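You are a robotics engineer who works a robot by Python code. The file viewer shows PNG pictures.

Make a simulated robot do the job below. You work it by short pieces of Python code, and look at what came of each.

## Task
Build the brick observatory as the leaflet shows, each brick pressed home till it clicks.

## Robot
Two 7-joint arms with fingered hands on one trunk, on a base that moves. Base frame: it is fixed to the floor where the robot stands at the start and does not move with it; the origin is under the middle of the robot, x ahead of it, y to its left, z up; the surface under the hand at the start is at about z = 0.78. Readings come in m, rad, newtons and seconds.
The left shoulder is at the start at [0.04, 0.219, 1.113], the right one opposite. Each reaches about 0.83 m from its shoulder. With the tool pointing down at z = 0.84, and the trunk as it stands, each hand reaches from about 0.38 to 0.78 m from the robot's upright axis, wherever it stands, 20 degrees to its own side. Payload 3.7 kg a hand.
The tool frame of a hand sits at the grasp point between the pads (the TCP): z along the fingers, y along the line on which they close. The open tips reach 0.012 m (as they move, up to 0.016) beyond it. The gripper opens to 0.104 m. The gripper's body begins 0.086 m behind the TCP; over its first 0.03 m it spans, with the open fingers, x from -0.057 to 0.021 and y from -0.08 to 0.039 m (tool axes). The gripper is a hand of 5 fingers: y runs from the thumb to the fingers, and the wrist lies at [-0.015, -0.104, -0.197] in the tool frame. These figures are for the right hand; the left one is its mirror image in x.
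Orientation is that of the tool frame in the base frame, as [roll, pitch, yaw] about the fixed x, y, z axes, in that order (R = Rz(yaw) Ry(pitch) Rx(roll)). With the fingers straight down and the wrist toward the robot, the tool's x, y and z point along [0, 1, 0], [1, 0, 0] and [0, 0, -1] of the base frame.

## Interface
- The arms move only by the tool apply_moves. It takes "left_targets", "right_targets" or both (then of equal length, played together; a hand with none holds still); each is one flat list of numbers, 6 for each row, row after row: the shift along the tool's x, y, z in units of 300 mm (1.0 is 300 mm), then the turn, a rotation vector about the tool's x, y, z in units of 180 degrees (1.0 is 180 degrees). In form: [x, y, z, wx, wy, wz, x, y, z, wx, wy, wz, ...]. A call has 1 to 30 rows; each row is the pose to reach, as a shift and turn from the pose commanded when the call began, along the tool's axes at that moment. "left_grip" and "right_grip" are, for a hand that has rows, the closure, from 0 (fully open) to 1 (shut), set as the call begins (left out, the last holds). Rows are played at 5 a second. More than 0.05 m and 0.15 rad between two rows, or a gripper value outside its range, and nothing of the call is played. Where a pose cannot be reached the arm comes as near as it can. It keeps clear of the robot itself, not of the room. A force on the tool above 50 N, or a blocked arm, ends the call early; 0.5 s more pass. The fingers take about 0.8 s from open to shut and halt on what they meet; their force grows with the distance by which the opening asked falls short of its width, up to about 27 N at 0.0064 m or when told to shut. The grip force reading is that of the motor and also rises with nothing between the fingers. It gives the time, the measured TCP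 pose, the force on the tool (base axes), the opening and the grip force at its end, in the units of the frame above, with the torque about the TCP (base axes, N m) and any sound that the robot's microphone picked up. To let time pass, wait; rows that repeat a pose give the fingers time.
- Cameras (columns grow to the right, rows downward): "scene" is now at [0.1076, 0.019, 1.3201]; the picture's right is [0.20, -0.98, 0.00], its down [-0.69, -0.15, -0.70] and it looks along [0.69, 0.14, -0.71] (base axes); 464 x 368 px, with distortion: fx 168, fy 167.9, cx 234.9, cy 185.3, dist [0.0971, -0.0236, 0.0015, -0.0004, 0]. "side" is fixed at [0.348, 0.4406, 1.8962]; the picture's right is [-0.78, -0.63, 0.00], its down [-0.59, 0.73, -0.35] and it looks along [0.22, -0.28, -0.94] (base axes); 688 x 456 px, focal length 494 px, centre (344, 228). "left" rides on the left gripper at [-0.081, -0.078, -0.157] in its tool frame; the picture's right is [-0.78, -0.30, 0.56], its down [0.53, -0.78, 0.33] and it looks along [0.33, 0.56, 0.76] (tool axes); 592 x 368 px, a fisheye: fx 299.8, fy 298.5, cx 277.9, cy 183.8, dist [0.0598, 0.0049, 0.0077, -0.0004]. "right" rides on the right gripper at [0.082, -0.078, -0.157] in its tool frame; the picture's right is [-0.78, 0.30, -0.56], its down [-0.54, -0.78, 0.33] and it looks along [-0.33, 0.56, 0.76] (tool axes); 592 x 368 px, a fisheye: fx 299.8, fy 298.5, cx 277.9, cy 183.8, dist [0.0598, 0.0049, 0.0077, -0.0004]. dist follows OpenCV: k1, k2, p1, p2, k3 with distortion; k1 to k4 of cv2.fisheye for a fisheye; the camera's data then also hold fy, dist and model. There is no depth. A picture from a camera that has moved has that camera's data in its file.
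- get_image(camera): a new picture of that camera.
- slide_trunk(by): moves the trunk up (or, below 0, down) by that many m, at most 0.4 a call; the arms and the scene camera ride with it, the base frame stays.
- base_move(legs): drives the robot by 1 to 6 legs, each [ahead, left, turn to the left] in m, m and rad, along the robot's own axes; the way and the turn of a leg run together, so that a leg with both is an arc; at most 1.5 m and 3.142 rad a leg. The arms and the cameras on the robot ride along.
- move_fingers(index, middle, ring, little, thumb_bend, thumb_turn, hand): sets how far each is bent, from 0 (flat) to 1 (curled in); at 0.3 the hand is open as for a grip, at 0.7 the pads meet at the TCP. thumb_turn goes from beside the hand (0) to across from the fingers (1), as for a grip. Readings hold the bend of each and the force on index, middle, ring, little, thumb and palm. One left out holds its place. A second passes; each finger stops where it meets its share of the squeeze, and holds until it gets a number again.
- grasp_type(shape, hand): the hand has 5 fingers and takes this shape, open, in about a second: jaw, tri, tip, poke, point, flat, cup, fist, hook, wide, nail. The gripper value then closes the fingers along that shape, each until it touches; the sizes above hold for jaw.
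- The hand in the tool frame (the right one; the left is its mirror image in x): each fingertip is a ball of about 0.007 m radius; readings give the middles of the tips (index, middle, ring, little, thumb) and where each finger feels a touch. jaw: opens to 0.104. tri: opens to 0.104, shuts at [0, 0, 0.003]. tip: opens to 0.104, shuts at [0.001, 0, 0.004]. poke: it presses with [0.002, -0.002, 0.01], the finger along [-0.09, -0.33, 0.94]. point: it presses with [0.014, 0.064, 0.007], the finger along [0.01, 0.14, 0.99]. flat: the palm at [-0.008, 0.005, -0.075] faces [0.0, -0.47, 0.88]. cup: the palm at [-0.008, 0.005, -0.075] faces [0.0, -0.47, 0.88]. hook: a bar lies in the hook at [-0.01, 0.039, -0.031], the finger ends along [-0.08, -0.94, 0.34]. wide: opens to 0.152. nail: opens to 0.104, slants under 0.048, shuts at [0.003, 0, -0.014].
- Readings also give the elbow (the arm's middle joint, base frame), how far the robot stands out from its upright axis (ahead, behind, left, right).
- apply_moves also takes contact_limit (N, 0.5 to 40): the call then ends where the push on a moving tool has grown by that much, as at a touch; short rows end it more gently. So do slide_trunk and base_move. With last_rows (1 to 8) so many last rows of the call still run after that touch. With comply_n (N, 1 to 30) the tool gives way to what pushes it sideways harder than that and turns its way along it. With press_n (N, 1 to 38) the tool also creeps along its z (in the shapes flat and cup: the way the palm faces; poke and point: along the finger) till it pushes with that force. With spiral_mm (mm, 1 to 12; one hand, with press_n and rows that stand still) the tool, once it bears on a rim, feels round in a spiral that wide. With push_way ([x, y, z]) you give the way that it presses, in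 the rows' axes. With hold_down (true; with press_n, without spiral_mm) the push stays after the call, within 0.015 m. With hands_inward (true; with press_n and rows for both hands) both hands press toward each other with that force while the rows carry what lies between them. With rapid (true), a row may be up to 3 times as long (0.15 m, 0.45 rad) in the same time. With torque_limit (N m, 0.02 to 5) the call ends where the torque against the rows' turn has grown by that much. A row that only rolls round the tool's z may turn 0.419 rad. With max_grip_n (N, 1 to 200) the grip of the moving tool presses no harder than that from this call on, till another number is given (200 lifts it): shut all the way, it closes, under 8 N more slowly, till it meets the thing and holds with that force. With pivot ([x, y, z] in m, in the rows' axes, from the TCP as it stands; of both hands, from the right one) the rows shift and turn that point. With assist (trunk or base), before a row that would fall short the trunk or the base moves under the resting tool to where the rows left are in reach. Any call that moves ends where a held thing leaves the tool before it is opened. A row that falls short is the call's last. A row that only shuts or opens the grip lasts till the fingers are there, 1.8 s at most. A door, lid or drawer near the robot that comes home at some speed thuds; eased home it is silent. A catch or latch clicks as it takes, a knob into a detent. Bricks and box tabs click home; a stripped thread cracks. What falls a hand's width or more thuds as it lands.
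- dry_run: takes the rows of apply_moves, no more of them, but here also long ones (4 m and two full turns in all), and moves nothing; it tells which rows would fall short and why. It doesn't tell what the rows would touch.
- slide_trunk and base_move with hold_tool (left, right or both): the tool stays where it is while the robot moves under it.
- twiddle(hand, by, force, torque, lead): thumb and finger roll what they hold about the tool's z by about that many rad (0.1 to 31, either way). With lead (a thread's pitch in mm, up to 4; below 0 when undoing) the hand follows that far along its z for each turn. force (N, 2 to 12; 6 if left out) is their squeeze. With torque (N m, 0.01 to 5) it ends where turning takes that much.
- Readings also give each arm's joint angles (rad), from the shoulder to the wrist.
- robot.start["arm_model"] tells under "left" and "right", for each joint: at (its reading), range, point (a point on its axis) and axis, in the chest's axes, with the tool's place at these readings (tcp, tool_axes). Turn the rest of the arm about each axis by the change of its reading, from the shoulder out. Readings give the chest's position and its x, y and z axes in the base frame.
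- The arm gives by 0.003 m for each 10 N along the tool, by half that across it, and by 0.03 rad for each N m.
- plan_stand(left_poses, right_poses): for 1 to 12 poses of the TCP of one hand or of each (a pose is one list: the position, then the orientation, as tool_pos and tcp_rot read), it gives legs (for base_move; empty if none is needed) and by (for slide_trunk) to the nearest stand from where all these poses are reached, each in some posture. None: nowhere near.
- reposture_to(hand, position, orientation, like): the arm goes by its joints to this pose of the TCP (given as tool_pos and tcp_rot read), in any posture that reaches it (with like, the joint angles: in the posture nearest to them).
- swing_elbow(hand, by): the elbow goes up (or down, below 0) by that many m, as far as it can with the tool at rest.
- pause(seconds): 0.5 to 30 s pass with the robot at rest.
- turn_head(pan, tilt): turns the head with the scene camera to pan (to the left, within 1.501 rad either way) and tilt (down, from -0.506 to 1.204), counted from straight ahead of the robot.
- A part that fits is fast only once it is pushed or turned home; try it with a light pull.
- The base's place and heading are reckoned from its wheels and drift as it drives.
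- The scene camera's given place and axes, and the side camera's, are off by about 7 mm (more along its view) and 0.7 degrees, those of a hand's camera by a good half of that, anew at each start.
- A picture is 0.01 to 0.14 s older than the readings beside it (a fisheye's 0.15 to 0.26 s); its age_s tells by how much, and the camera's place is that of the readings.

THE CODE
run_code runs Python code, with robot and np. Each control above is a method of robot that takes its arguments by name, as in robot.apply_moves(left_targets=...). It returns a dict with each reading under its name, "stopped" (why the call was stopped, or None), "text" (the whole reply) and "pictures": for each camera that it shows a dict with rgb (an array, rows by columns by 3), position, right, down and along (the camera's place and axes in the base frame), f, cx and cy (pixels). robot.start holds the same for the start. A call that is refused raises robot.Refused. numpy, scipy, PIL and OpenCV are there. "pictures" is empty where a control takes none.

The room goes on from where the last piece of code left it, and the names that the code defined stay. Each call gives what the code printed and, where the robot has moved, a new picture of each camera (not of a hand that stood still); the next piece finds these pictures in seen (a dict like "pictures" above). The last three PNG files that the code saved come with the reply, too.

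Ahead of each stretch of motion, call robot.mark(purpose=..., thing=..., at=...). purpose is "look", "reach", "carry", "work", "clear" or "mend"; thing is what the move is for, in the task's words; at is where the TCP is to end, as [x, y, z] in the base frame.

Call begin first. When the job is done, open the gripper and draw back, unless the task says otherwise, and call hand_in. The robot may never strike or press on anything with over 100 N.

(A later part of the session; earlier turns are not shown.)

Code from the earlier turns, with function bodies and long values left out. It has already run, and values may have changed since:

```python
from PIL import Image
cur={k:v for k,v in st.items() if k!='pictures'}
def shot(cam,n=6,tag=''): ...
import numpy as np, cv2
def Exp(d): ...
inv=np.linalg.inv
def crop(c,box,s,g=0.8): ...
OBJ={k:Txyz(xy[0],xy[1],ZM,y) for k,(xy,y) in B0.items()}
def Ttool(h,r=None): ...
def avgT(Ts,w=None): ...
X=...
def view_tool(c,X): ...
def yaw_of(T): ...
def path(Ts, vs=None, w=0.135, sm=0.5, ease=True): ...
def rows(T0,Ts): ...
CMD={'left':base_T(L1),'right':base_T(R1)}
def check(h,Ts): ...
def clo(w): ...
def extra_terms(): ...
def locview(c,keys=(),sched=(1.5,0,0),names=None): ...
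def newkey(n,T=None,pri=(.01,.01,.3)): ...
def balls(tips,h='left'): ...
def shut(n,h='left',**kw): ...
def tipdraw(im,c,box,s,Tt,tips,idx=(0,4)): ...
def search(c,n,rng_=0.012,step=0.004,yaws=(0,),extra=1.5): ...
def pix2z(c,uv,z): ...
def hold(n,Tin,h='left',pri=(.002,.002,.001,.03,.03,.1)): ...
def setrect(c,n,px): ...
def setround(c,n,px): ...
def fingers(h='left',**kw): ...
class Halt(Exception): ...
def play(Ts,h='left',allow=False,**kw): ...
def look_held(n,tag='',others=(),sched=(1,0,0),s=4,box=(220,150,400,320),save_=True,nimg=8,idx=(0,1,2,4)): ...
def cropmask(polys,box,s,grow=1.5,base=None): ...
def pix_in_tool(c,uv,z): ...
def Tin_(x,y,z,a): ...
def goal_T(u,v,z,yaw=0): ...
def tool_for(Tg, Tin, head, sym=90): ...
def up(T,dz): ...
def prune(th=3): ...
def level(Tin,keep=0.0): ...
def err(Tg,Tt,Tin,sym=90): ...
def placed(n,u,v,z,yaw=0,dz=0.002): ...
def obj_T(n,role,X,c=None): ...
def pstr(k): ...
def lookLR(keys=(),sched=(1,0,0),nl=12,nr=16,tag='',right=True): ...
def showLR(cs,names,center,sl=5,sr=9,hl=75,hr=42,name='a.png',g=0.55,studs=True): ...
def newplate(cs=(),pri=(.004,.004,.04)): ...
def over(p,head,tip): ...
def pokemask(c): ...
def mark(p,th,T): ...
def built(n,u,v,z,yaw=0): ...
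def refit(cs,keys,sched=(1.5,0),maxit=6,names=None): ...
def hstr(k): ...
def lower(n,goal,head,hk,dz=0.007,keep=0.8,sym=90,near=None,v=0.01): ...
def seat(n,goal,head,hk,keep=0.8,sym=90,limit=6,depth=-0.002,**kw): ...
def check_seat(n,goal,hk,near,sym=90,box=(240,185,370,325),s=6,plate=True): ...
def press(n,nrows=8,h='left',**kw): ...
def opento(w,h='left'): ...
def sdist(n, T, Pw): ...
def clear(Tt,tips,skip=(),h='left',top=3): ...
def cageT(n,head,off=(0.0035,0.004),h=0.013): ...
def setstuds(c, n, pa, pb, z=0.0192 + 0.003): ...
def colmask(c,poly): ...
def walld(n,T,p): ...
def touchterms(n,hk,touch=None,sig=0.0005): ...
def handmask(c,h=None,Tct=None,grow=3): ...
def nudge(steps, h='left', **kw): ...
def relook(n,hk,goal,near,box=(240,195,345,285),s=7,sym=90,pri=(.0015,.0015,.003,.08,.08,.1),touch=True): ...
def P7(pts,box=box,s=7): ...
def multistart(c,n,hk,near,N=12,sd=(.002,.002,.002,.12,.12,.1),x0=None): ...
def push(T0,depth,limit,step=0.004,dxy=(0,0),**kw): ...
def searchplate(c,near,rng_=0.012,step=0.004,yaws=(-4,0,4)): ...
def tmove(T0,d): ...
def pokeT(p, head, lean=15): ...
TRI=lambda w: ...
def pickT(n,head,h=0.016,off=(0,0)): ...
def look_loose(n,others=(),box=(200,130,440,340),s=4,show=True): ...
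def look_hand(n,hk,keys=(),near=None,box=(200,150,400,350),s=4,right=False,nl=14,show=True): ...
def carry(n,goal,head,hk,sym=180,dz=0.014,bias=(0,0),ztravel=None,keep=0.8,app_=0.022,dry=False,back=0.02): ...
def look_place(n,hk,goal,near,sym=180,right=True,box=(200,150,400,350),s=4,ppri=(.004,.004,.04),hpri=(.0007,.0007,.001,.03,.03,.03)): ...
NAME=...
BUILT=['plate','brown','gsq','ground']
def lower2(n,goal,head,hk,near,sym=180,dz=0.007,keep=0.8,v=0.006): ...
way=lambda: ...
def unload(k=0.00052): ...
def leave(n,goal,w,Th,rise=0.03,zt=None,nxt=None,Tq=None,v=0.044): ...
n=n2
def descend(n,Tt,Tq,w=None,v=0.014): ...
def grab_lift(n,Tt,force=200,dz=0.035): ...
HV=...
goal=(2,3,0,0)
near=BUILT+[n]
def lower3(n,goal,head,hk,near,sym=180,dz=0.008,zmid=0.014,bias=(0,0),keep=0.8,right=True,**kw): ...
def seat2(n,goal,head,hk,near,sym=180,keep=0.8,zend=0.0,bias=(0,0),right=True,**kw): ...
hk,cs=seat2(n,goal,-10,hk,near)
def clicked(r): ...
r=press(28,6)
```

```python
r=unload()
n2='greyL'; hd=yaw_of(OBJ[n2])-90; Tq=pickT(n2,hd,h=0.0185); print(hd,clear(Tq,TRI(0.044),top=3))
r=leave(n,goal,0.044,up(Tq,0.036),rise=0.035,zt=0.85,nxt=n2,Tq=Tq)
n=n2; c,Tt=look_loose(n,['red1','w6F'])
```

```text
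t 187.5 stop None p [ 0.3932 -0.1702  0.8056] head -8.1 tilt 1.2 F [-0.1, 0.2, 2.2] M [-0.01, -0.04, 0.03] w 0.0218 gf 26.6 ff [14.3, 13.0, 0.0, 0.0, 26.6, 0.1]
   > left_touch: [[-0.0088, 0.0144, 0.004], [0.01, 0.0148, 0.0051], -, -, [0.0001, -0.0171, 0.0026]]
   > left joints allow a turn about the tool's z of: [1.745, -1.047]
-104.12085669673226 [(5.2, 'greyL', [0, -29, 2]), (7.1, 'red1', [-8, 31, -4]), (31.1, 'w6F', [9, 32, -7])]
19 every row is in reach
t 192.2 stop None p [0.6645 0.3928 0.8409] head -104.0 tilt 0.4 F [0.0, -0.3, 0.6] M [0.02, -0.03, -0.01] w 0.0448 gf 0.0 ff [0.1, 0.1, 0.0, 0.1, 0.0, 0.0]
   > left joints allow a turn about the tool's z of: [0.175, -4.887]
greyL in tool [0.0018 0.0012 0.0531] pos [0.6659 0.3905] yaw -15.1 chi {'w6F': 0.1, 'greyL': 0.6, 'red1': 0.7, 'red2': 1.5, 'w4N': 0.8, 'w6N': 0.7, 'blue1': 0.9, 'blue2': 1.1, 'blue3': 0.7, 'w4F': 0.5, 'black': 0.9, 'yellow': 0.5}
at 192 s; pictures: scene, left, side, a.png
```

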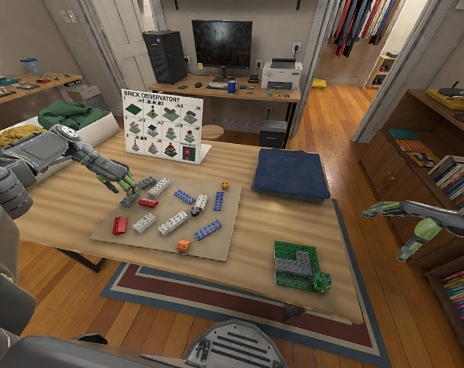

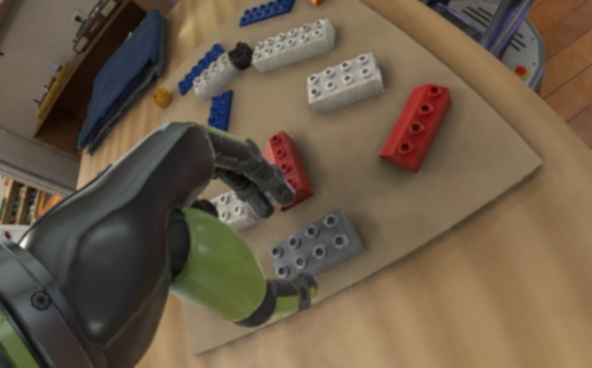

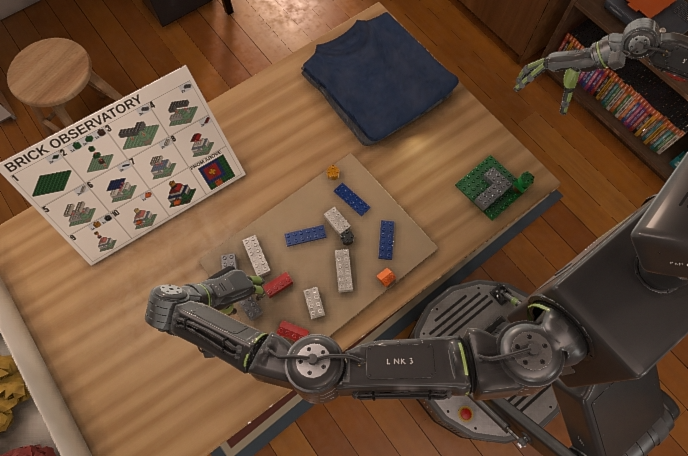

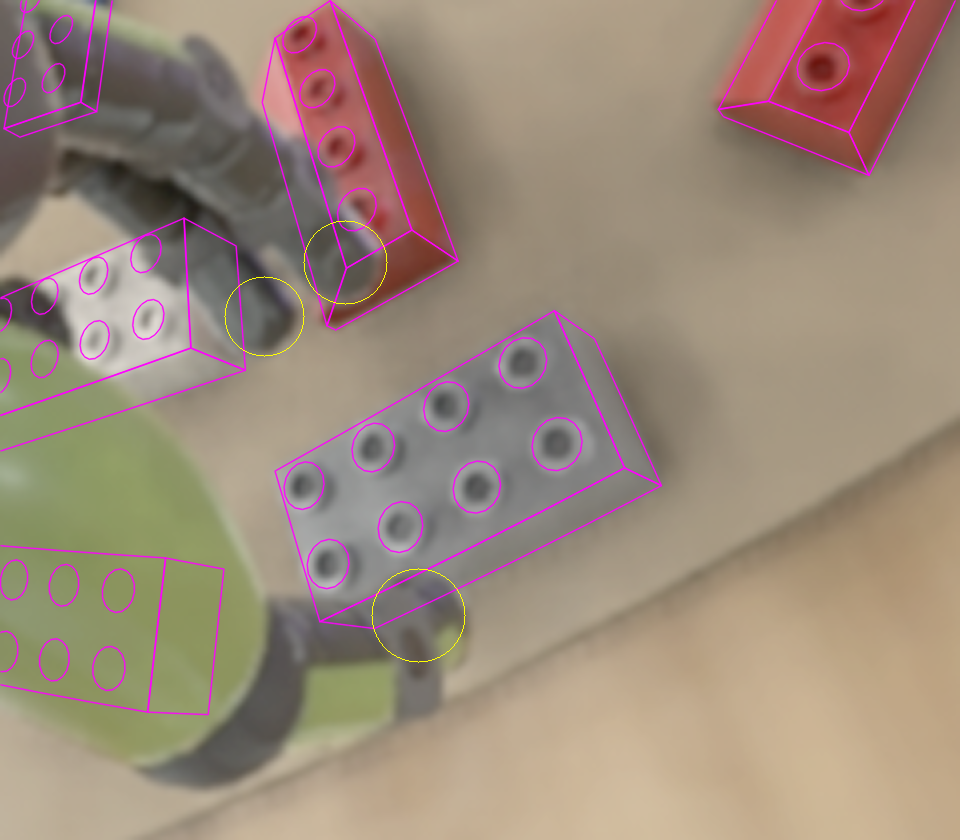

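```python
def pick(n,Tt,head,h=0.019,off=(0,0),goal=None,tol=(0.004,0.005),dz=0.035,force=200,hr=(-0.003,0.0012)):
    global HV
    Tq=pickT(n,head,h=h,off=off); mark('reach',NAME[n],Tq)
    c,Tt=descend(n,Tt,Tq)
    d=(inv(Tt)@OBJ[n])[:3,3]-[off[0],off[1],h]
    if not(abs(d[0])<tol[0] and abs(d[1])<tol[1] and hr[0]<d[2]<hr[1]): raise Halt('off %s'%d)
    mark('carry',NAME[n],up(goal_T(*goal),h))
    hk=grab_lift(n,Tt,force,dz); HV=[]; cs=look_hand(n,hk); return hk
goal=(1,6,0,90)
hk=pick(n,Tt,yaw_of(OBJ[n])-90,goal=goal)
```

```text
t 194.1 stop None p [0.6657 0.3903 0.8086] head -105.4 tilt 0.4 F [-1.1, -0.4, -0.6] M [0.01, -0.03, -0.04] w 0.0448 gf 0.0 ff [0.0, 0.1, 0.0, 0.0, 0.1, 0.0]
   > left joints allow a turn about the tool's z of: [0.175, -1.396]
greyL in tool [-0.0004  0.0006  0.0186] pos [0.6656 0.3906] yaw -14.5 chi {'greyL': 0.5, 'red1': 0.7, 'red2': 1.3, 'w4N': 1.0, 'w6N': 0.5, 'blue1': 0.9, 'blue2': 0.6, 'blue3': 0.8, 'w4F': 0.7, 'black': 0.5, 'yellow': 0.4}
t 195.6 stop None p [0.6657 0.3904 0.8087] head -105.4 tilt 0.4 F [-0.4, 0.5, 0.6] M [0.01, 0.0, -0.02] w 0.0232 gf 26.7 ff [12.7, 12.2, 0.1, 0.0, 25.1, 0.1]
   > left_mean force: [-0.02, -0.06, 0.19]
   > left_touch: [[-0.0095, 0.0143, 0.0039], [0.0092, 0.0158, 0.0041], -, -, [-0.0003, -0.0171, 0.0026]]
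   > right_mean force: [0.13, 0.05, 0.04]
   > left joints allow a turn about the tool's z of: [0.175, -1.396]
[[-0.0091, 0.0191, 0.0042], [0.0085, 0.0198, 0.004], [0.0002, -0.0211, 0.003]] [0.61, 0.61, 0.98, 0.99, 0.58, 1.0]
t 196.9 stop None p [0.6653 0.3916 0.8443] head -105.4 tilt 0.4 F [-0.8, -1.0, 0.2] M [0.02, 0.0, -0.01] w 0.0225 gf 27.2 ff [13.4, 12.4, 0.0, 0.1, 25.8, 0.0]
   > left_touch: [[-0.0088, 0.0154, 0.0039], [0.0091, 0.0151, 0.0037], -, -, [0.0001, -0.0167, 0.003]]
   > left joints allow a turn about the tool's z of: [0.175, -4.887]
in hand [ 0.6 -1.1 19.1] yaw -1.0 tilt [-1.  -0.4] sd [0.5 0.4 0.5] chi {'greyL': 0.3, 'red1': 0.7, 'red2': 1.3, 'w4N': 0.8, 'w6N': 0.5, 'blue1': 0.6, 'blue2': 0.7, 'blue3': 0.6, 'w4F': 0.6, 'black': 0.5, 'yellow': 0.4, 'orange': 0.6}
at 197 s; pictures: scene, left, side, a.png
```

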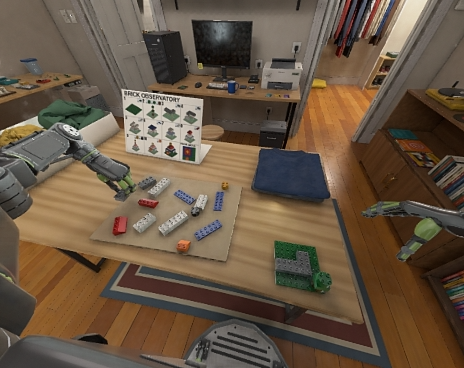

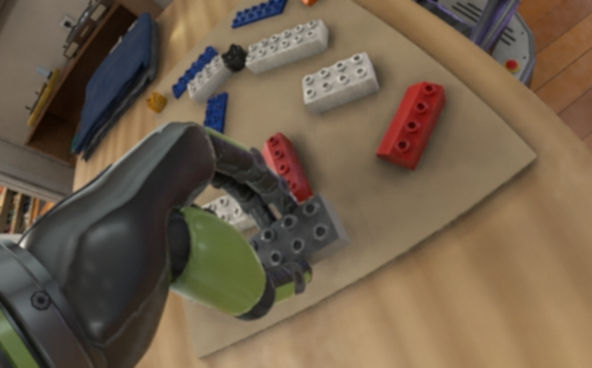

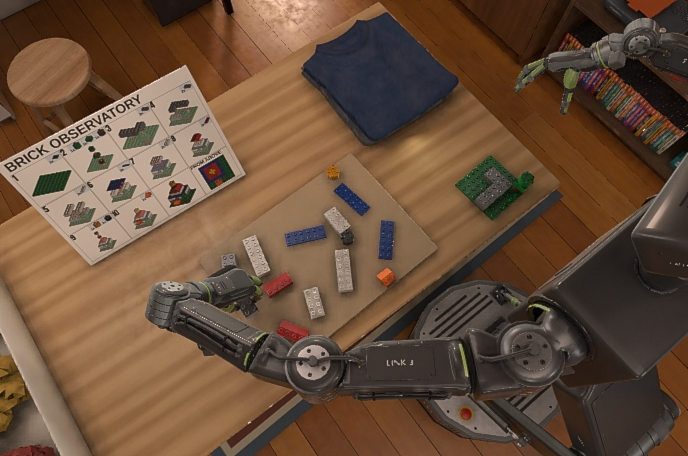

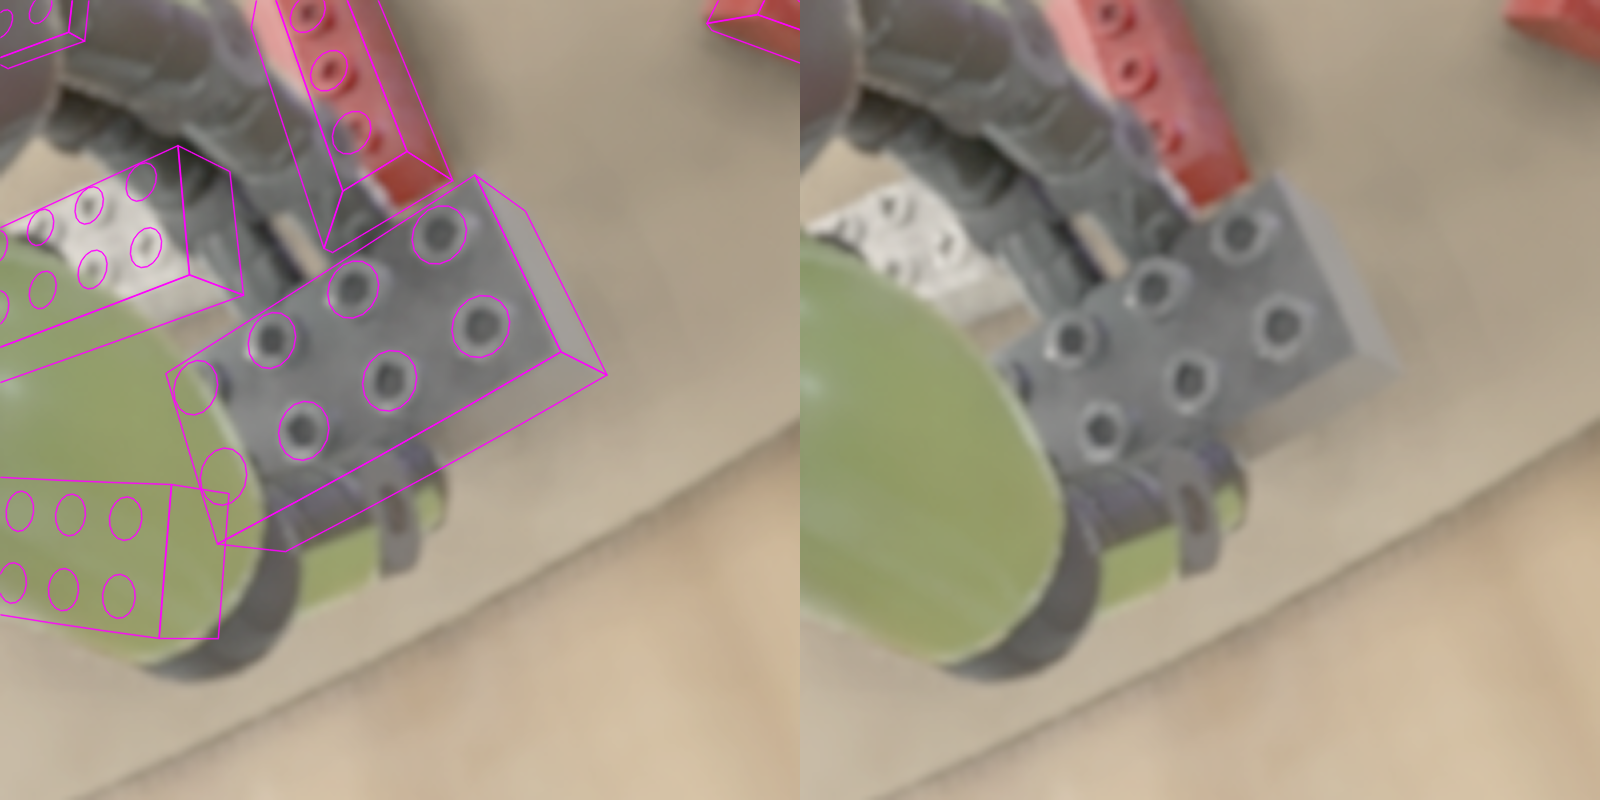

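```python
near=BUILT+[n]
r=carry(n,goal,-100,hk,bias=(-2,8),dz=0.016,keep=0.3,ztravel=0.85)
hk,cs=look_place(n,hk,goal,near,hpri=(.001,.001,.002,.05,.05,.03))
```

```text
18 every row is in reach
t 201.0 stop None p [ 0.453  -0.1662  0.8216] head -101.5 tilt 0.4 F [0.1, 0.4, 0.1] M [-0.03, -0.04, 0.0] w 0.0224 gf 27.0 ff [13.1, 12.8, 0.0, 0.1, 25.7, 0.0]
   > left_touch: [[-0.0084, 0.0147, 0.0038], [0.0102, 0.0141, 0.0045], -, -, [-0.0001, -0.0168, 0.0028]]
   > left joints allow a turn about the tool's z of: [2.793, 0.0]
in hand [ 1.3 -1.6 19. ] yaw 0.1 tilt [-1.3  0.3] sd [0.2 0.2 0.3] [ 0.4013 -0.2051 -1.7529] | du 12.9 dv 0.0 dz 15.7 mm, yaw -1.2, tilt (-0.9 -0.5) chi {'greyM': 1.1, 'greyL': 0.3, 'gsq': 0.4, 'brown': 0.4, 'ground': 0.5, 'greyR': 0.7, 'plate': 0.9}
at 201 s; pictures: scene, left, side, a.png
```

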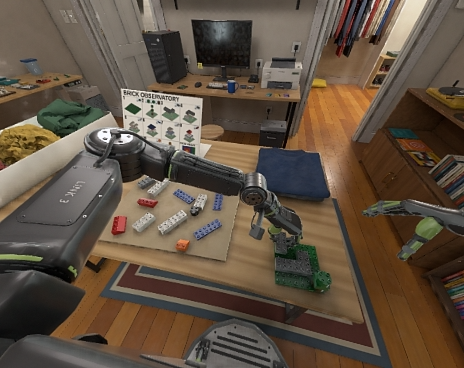

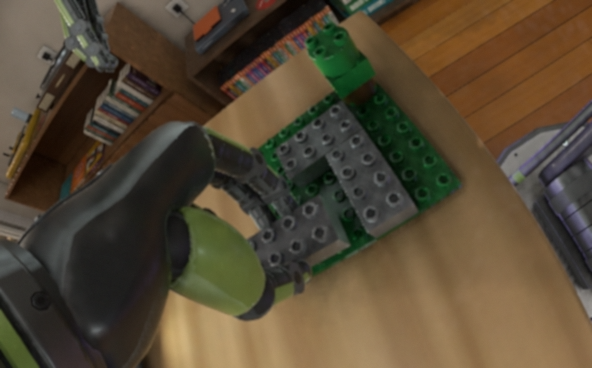

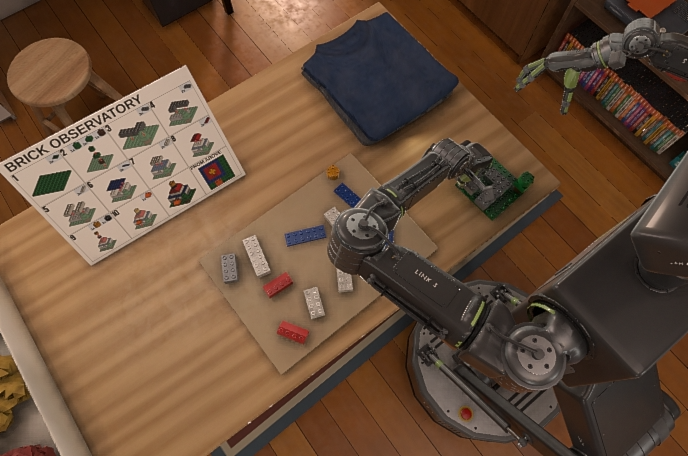

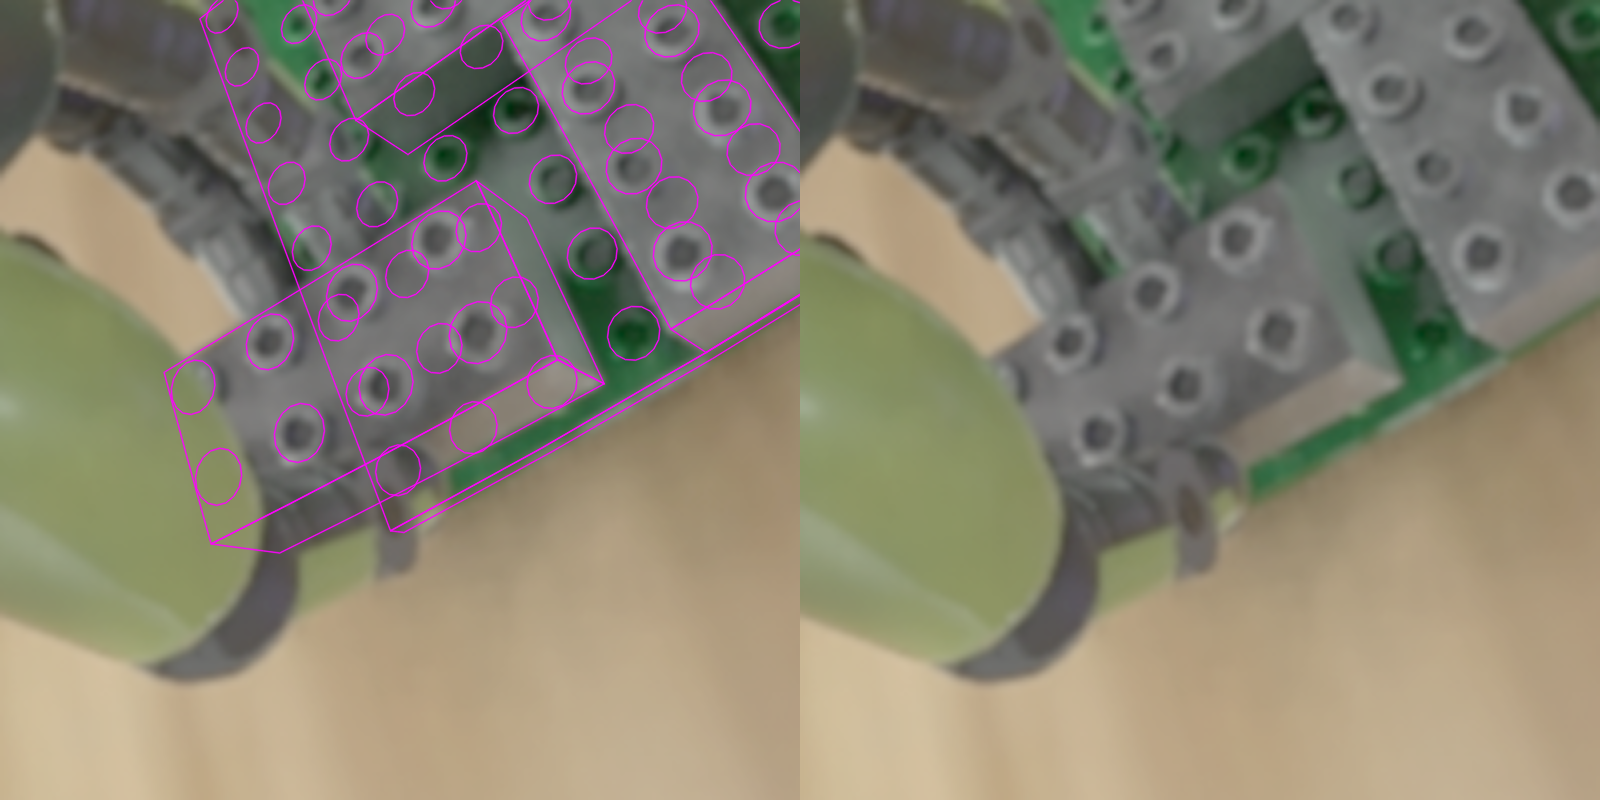

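```python
JR=np.array([j['range'] for j in robot.start['arm_model']['left']['joints']]) if 'joints' in robot.start['arm_model']['left'] else None
print(JR if JR is not None else robot.start['arm_model']['left'])
print(cur['left_joint angles'],cur['left_elbow'])
Tt=view_tool(HV[-1],X); CMD['left']=Tt; home=tool_for(goal_T(*goal),level(Exp(X[hk]),0.8),-100,180)
print(check('left',[up(home,0.014),up(home,0.008),home,up(home,-0.018)]))
```

```text
{'at': [0.95871, 1.09397, -0.42481, 2.29947, 1.1781, -1.8127, 0.85556], 'range': [[-1.15192, 2.96706], [-0.40143, 2.56563], [-2.56563, 2.56563], [0.03491, 2.51327], [-2.86234, 2.86234], [-2.00713, 2.00713], [-3.00197, 3.00197]], 'point': [[0.0379, 0.1496, 0.0008], [0.0379, 0.2181, 0.0009], [0.0737, 0.3027, -0.0241], [0.1736, 0.4962, -0.0716], [0.2242, 0.4382, -0.0145], [0.2965, 0.2922, 0.1], [0.3297, 0.2923, 0.0562]], 'axis': [[0.0, -1.0, -0.0009], [0.573, -0.0008, 0.8196], [-0.3762, -0.8887, 0.2622], [0.4272, -0.4174, -0.8021], [-0.3629, 0.7333, -0.5749], [-0.6016, -0.6556, -0.4564], [-0.604, -0.0007, 0.797]], 'slides': [False, False, False, False, False, False, False], 'tcp': [0.4014, 0.2774, -0.097], 'tool_axes': [[-0.0001, 1.0, 0.0007], [1.0, 0.0001, 0.0027], [0.0027, 0.0007, -1.0]]}
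[1.59, 0.333, -1.894, 1.791, 1.597, -0.618, -0.119] [0.5066, 0.2141, 1.1138]
every row is in reach
at 201 s; pictures: scene, side
```

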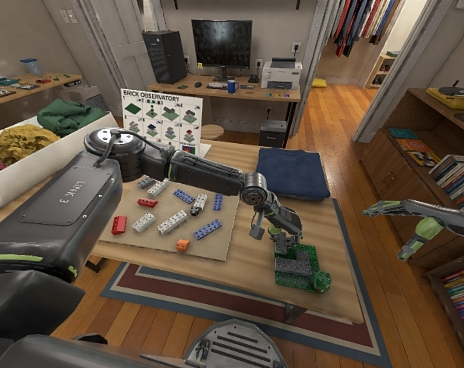

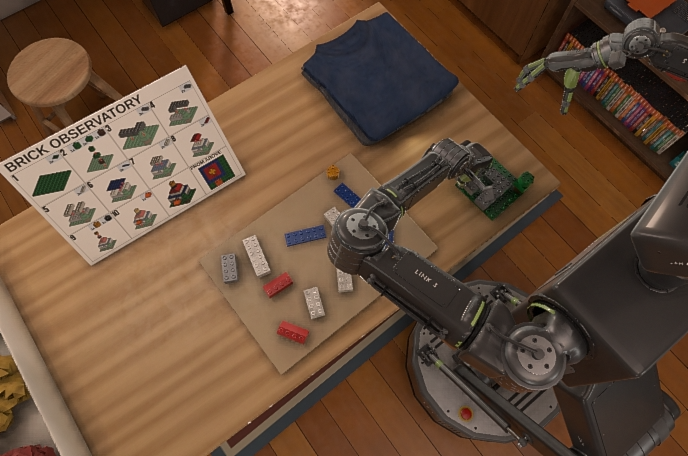

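```python
def errv(n,hk,goal,sym=180):
    E=inv(goal_T(*goal))@view_tool(HV[-1],X)@Exp(X[hk]); a=(yaw_of(E)+sym/2)%sym-sym/2
    return E[:3,3]*1e3,a,np.degrees(E[:2,2])
hk,cs=lower3(n,goal,-100,hk,near,bias=(0,1.2),zmid=0.013)
e,a,tl=errv(n,hk,goal)
if np.abs(e[:2]).max()<3 and abs(a)<1.5 and e[2]>6:
    hk,cs=seat2(n,goal,-100,hk,near)
```

```text
t 202.6 stop None p [ 0.4404 -0.1635  0.8137] head -100.3 tilt 1.1 F [-0.1, 0.5, 0.2] M [0.03, 0.01, 0.0] w 0.0224 gf 27.0 ff [13.0, 12.6, 0.0, 0.0, 25.8, 0.0]
   > left_touch: [[-0.0091, 0.0152, 0.0036], [0.0091, 0.0145, 0.0041], -, -, [-0.0001, -0.0175, 0.0031]]
   > left joints allow a turn about the tool's z of: [2.967, 0.0]
in hand [ 1.5 -1.5 19. ] yaw -0.1 tilt [-1.4  0.3] sd [0.2 0.2 0.3] [ 0.4003 -0.2047 -1.7534] | du 1.2 dv -0.0 dz 7.3 mm, yaw 0.3, tilt (-0.4 -0.0) chi {'greyM': 0.9, 'greyL': 0.4, 'gsq': 1.0, 'brown': 0.6, 'ground': 0.7, 'greyR': 0.7, 'plate': 1.3}
t 203.8 stop None p [ 0.438  -0.1639  0.8097] head -100.3 tilt 1.0 F [0.3, -0.5, 5.8] M [0.05, -0.02, 0.05] w 0.0227 gf 27.6 ff [13.7, 13.1, 0.0, 0.0, 27.2, 0.0]
   > left_touch: [[-0.0094, 0.0155, 0.0033], [0.0093, 0.0147, 0.0049], -, -, [-0.0007, -0.0162, 0.0029]]
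   > left joints allow a turn about the tool's z of: [2.793, 0.0]
in hand [ 2.  -1.2 19.4] yaw -0.3 tilt [-1.7  0.1] sd [0.3 0.3 0.4] [ 0.3998 -0.2048 -1.7486] | du 0.9 dv -0.3 dz 2.3 mm, yaw 0.3, tilt (-0.8 0.3) chi {'greyM': 0.9, 'greyL': 0.5, 'gsq': 1.1, 'brown': 0.7, 'ground': 0.6, 'greyR': 0.6, 'plate': 1.4}
at 204 s; pictures: scene, left, side, a.png
```

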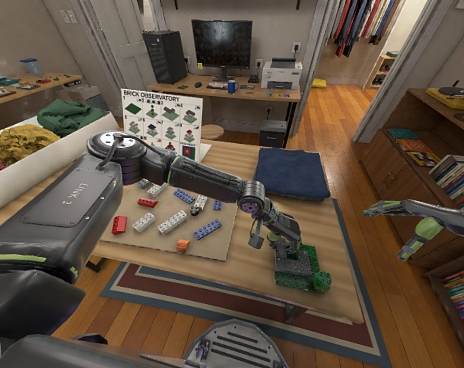

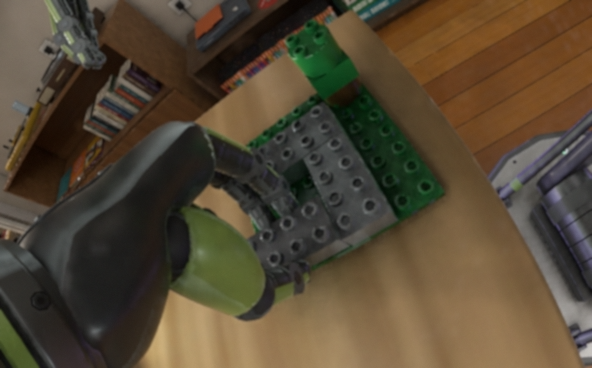

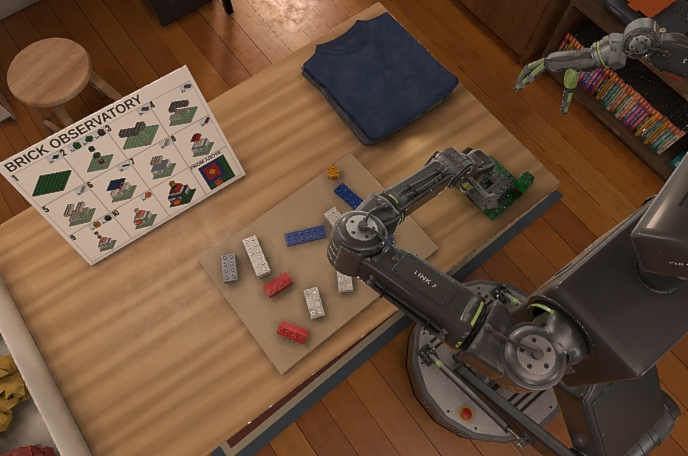

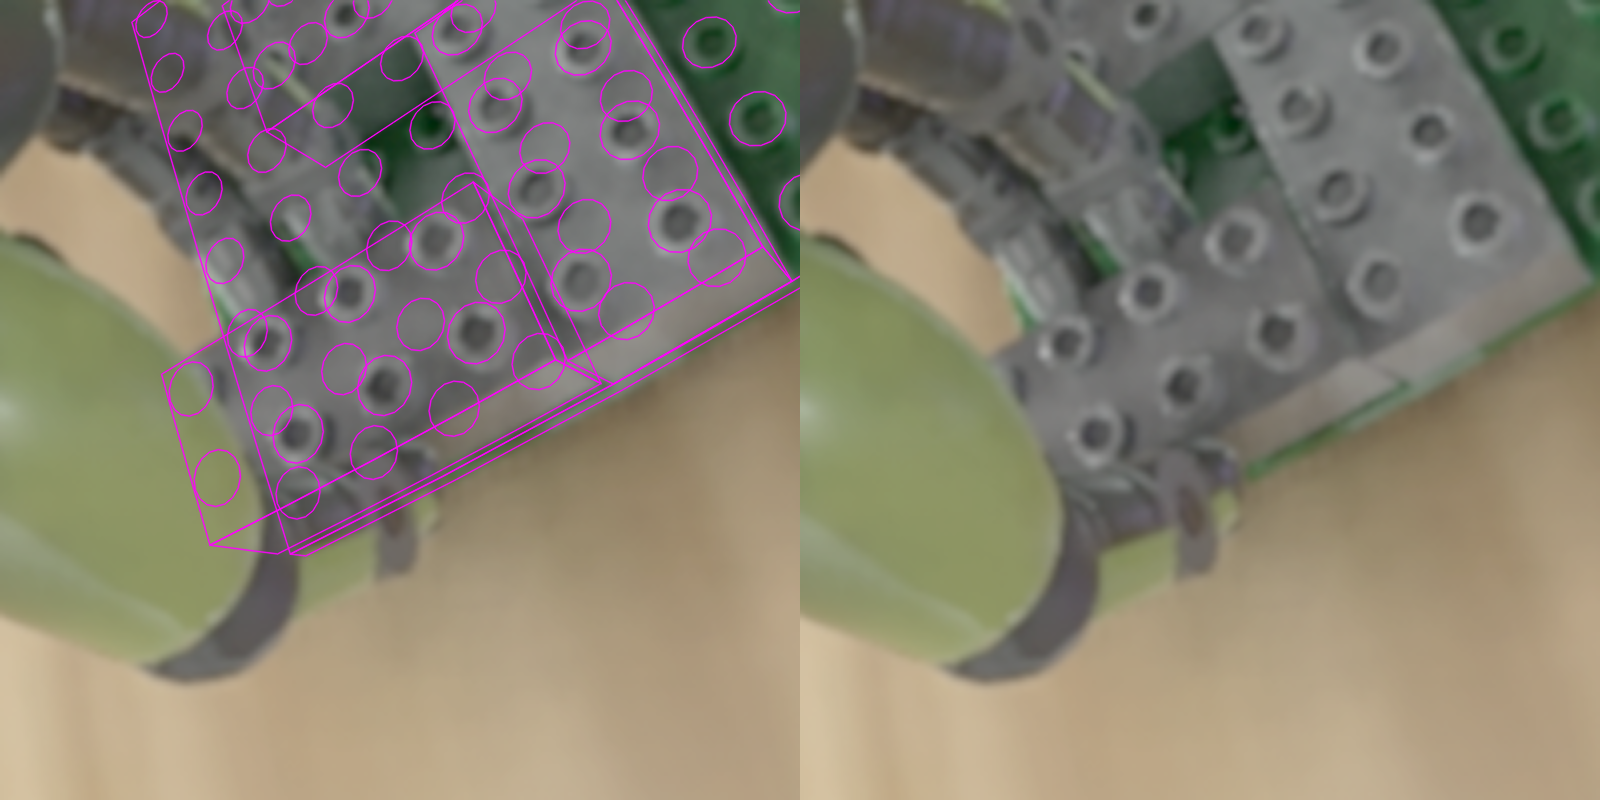

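```python
r=press(27,5); print(r.get('left_touch'),clicked(r))
if clicked(r):
    r=unload()
    n2='greyFL'; T0=Ttool('left'); CMD['left']=T0
    for hd in (yaw_of(OBJ[n2])-90,yaw_of(OBJ[n2])+90):
        Tq=pickT(n2,hd,h=0.0185,off=(-0.0095,0)); Th=up(Tq,0.036); T1=up(T0,0.035); mid=avgT([T1,Th],[0.7,0.3]); mid[2,3]=0.85
        P=path([T0,T1,mid,Th,Tq],[0.016,0.044,0.044,0.02],sm=0.35)
        print(hd,len(P),clear(Tq,TRI(0.044),top=3),robot.dry_run(left_targets=rows(T0,P[:30]))['text'])
```

```text
t 205.1 stop None p [ 0.4397 -0.165   0.8035] head -100.3 tilt 1.1 F [1.2, 3.7, 24.8] M [0.08, 0.01, 0.01] w 0.0239 gf 27.0 ff [13.9, 12.7, 0.0, 0.0, 30.3, 0.1]
   > left_mean force: [0.99, 2.82, 18.56]
   > left_touch: [[-0.0092, 0.0131, 0.0029], [0.0082, 0.0127, 0.0027], -, -, [0.0001, -0.0181, 0.0029]]
   > right_mean force: [-0.2, 0.1, 0.06]
   > left joints allow a turn about the tool's z of: [2.793, 0.0]
   > heard: click
[[-0.0092, 0.0131, 0.0029], [0.0082, 0.0127, 0.0027], None, None, [0.0001, -0.0181, 0.0029]] True
t 206.0 stop None p [ 0.44   -0.164   0.8049] head -100.3 tilt 1.2 F [0.2, -1.0, 2.6] M [-0.08, 0.01, 0.05] w 0.0235 gf 27.2 ff [14.0, 12.4, 0.1, 0.0, 25.0, 0.1]
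   > left_touch: [[-0.0089, 0.0131, 0.0029], [0.0082, 0.0138, 0.0029], -, -, [-0.0001, -0.018, 0.0039]]
   > left joints allow a turn about the tool's z of: [2.793, 0.0]
-130.79178366540242 20 [(5.2, 'greyFL', [0, -29, 2]), (9.9, 'w6F', [9, 31, -4]), (59.0, 'red1', [-8, 33, -13])] left hand would fall short: row 15, 16, 17, 18, 19, 20 (row 15: the arm is stretched; short by 0.025 m and 0.017 rad; no clear posture reaches the last pose from here; it does with the base 0.2 m ahead and 0.0 to the left; with assist the robot looks for a place from which the rows are in reach)
left fingertips at the last pose, as now bent (base frame): [[0.747, 0.342, 0.807], [0.76, 0.33, 0.807], [0.787, 0.335, 0.876], [0.797, 0.328, 0.881], [0.78, 0.366, 0.807]]
49.20821633459758 26 [(5.2, 'greyFL', [0, -29, 2]), (15.7, 'w6F', [0, -31, -6]), (49.9, 'red1', [0, -32, -12])] every row is in reach
left fingertips at the last pose, as now bent (base frame): [[0.77, 0.369, 0.807], [0.757, 0.38, 0.807], [0.73, 0.374, 0.876], [0.72, 0.382, 0.881], [0.737, 0.345, 0.807]]
at 206 s; pictures: scene, left, side
```

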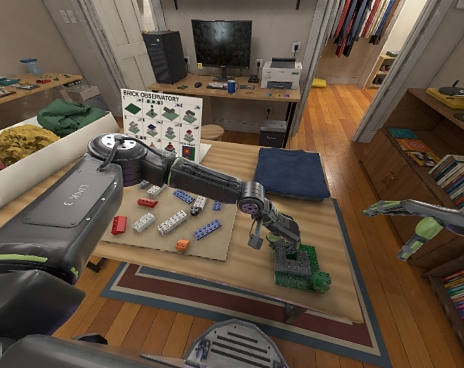

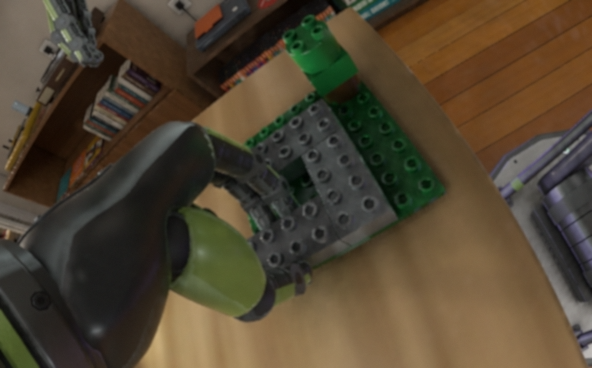

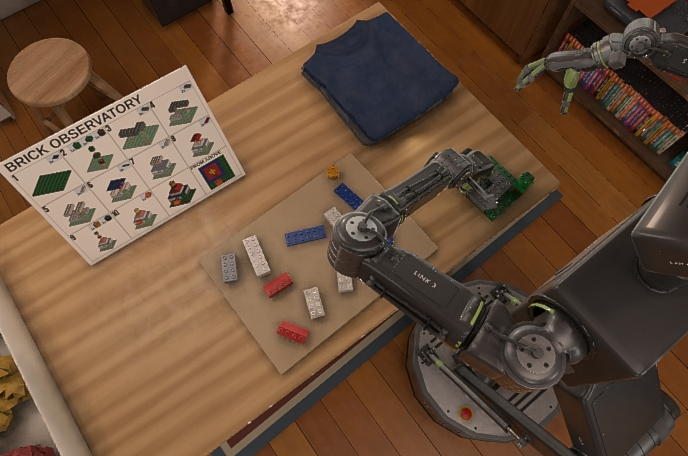

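```python
hd=yaw_of(OBJ[n2])+90; Tq=pickT(n2,hd,h=0.0185,off=(-0.0095,0))
r=leave(n,goal,0.044,up(Tq,0.036),rise=0.035,zt=0.85,nxt=n2,Tq=Tq)
n=n2; c,Tt=look_loose(n,['w6F'])
cl=shot('left',24); Image.fromarray(crop(cl,(200,0,592,260),4,1.0)).save('b.png')
```

```text
24 every row is in reach
t 212.3 stop None p [0.7532 0.36   0.8483] head 49.0 tilt 0.3 F [-0.4, 0.2, -0.4] M [0.04, 0.0, -0.05] w 0.0457 gf 0.0 ff [0.0, 0.1, 0.0, 0.0, 0.0, 0.0]
   > left joints allow a turn about the tool's z of: [2.094, -1.222]
greyFL in tool [-0.0077 -0.003   0.0579] pos [0.7581 0.353 ] yaw -41.0 chi {'greyFL': 0.2, 'w6F': 0.7}
at 212 s; pictures: scene, left, side, a.png, b.png
```

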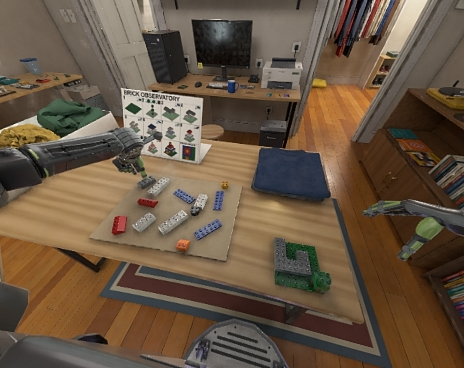

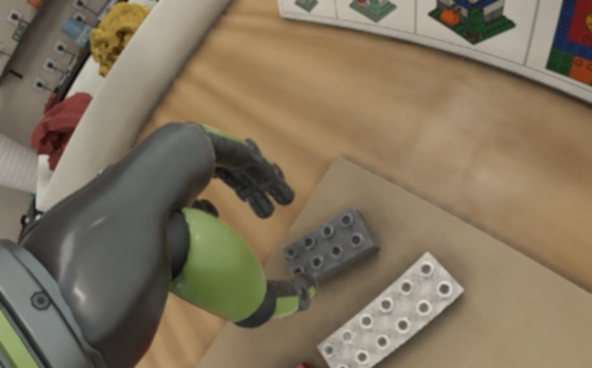

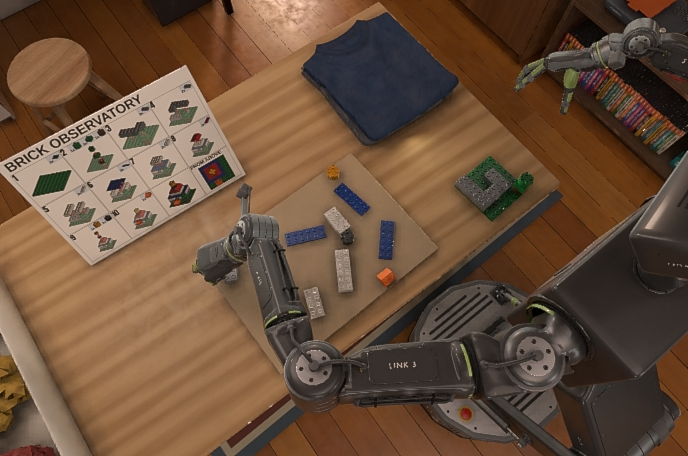

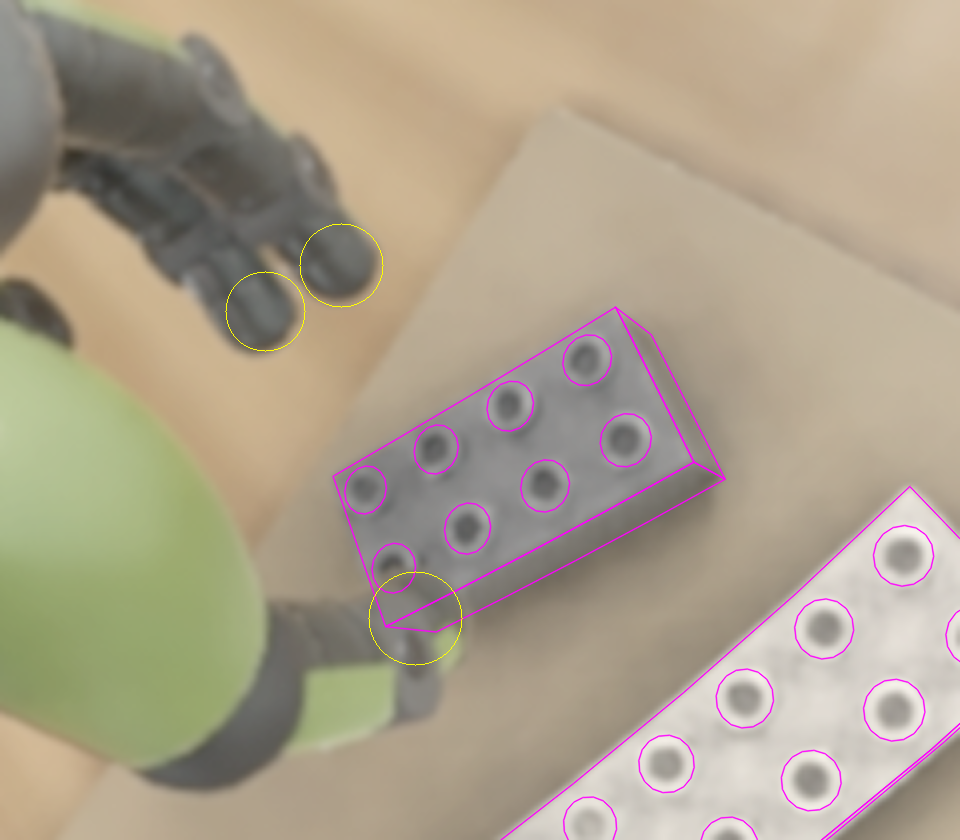

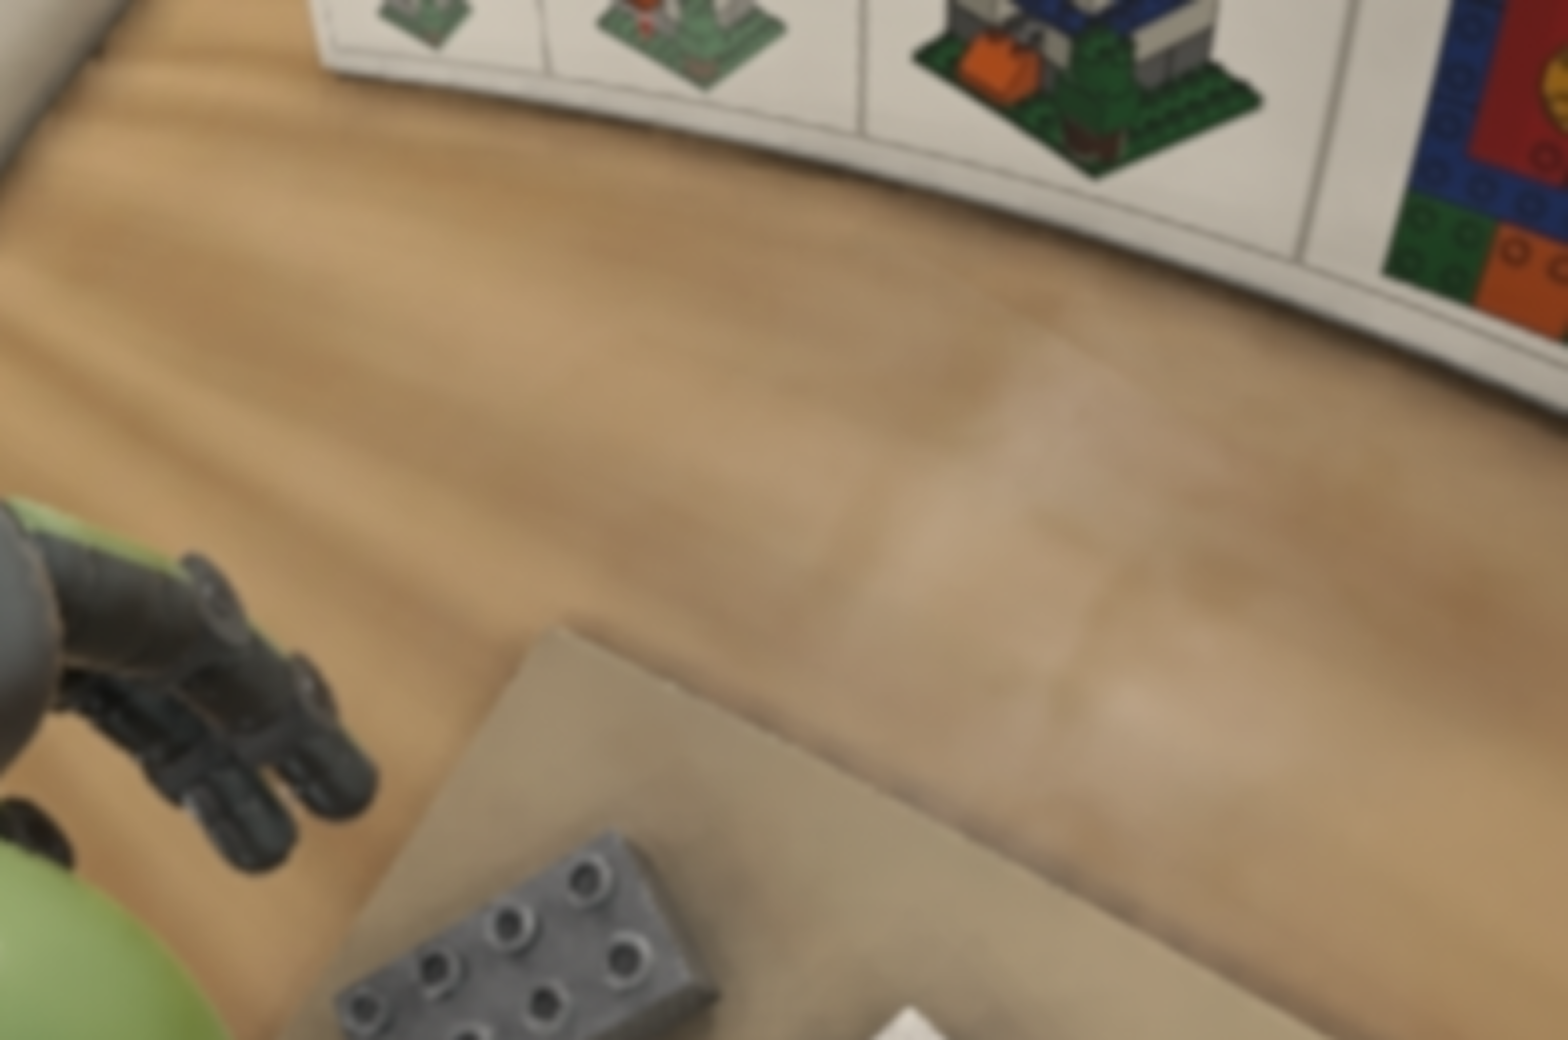

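```python
goal=(4,7,0,0)
hk=pick(n,Tt,yaw_of(OBJ[n])+90,goal=goal,off=(-0.0105,0),tol=(0.0025,0.005))
```

```text
t 213.7 stop None p [0.7491 0.3616 0.8073] head 48.9 tilt 0.2 F [-0.7, 0.7, 0.3] M [0.0, -0.02, 0.0] w 0.0457 gf 0.1 ff [0.0, 0.1, 0.0, 0.1, 0.1, 0.0]
   > left joints allow a turn about the tool's z of: [1.047, -1.222]
greyFL in tool [-0.012  -0.0001  0.0187] pos [0.758  0.3529] yaw -41.0 chi {'greyFL': 0.4, 'w6F': 0.5}
t 215.0 stop None p [0.7491 0.3614 0.8075] head 48.8 tilt 0.3 F [0.7, 0.4, 0.2] M [-0.01, -0.04, -0.01] w 0.0287 gf 27.1 ff [9.0, 7.4, 0.1, 0.0, 16.5, 0.1]
   > left_mean force: [-0.1, 0.1, 0.27]
   > left_touch: [[-0.01, 0.0154, 0.0041], [0.0089, 0.015, 0.0026], -, -, [-0.0003, -0.0159, 0.0019]]
   > right_mean force: [0.12, -0.17, -0.06]
   > left joints allow a turn about the tool's z of: [1.047, -1.222]
[[-0.0092, 0.0203, 0.0035], [0.0085, 0.0202, 0.0034], [-0.0004, -0.0207, 0.0017]] [0.61, 0.61, 0.96, 0.98, 0.58, 1.0]
t 216.3 stop None p [0.7484 0.36   0.8438] head 48.8 tilt 0.3 F [0.7, -1.0, 0.3] M [0.0, -0.01, 0.0] w 0.0236 gf 26.4 ff [13.0, 12.3, 0.0, 0.0, 25.4, 0.0]
   > left_touch: [[-0.009, 0.0154, 0.0042], [0.0098, 0.0154, 0.003], -, -, [0.0002, -0.0162, 0.0018]]
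   > left joints allow a turn about the tool's z of: [2.094, -1.222]
in hand [-10.7  -0.7  19.2] yaw 179.5 tilt [-0.8  0.8] sd [0.3 0.3 0.4] chi {'greyFL': 0.1, 'w6F': 0.8, 'red1': 0.9}
at 216 s; pictures: scene, left, side, a.png
```

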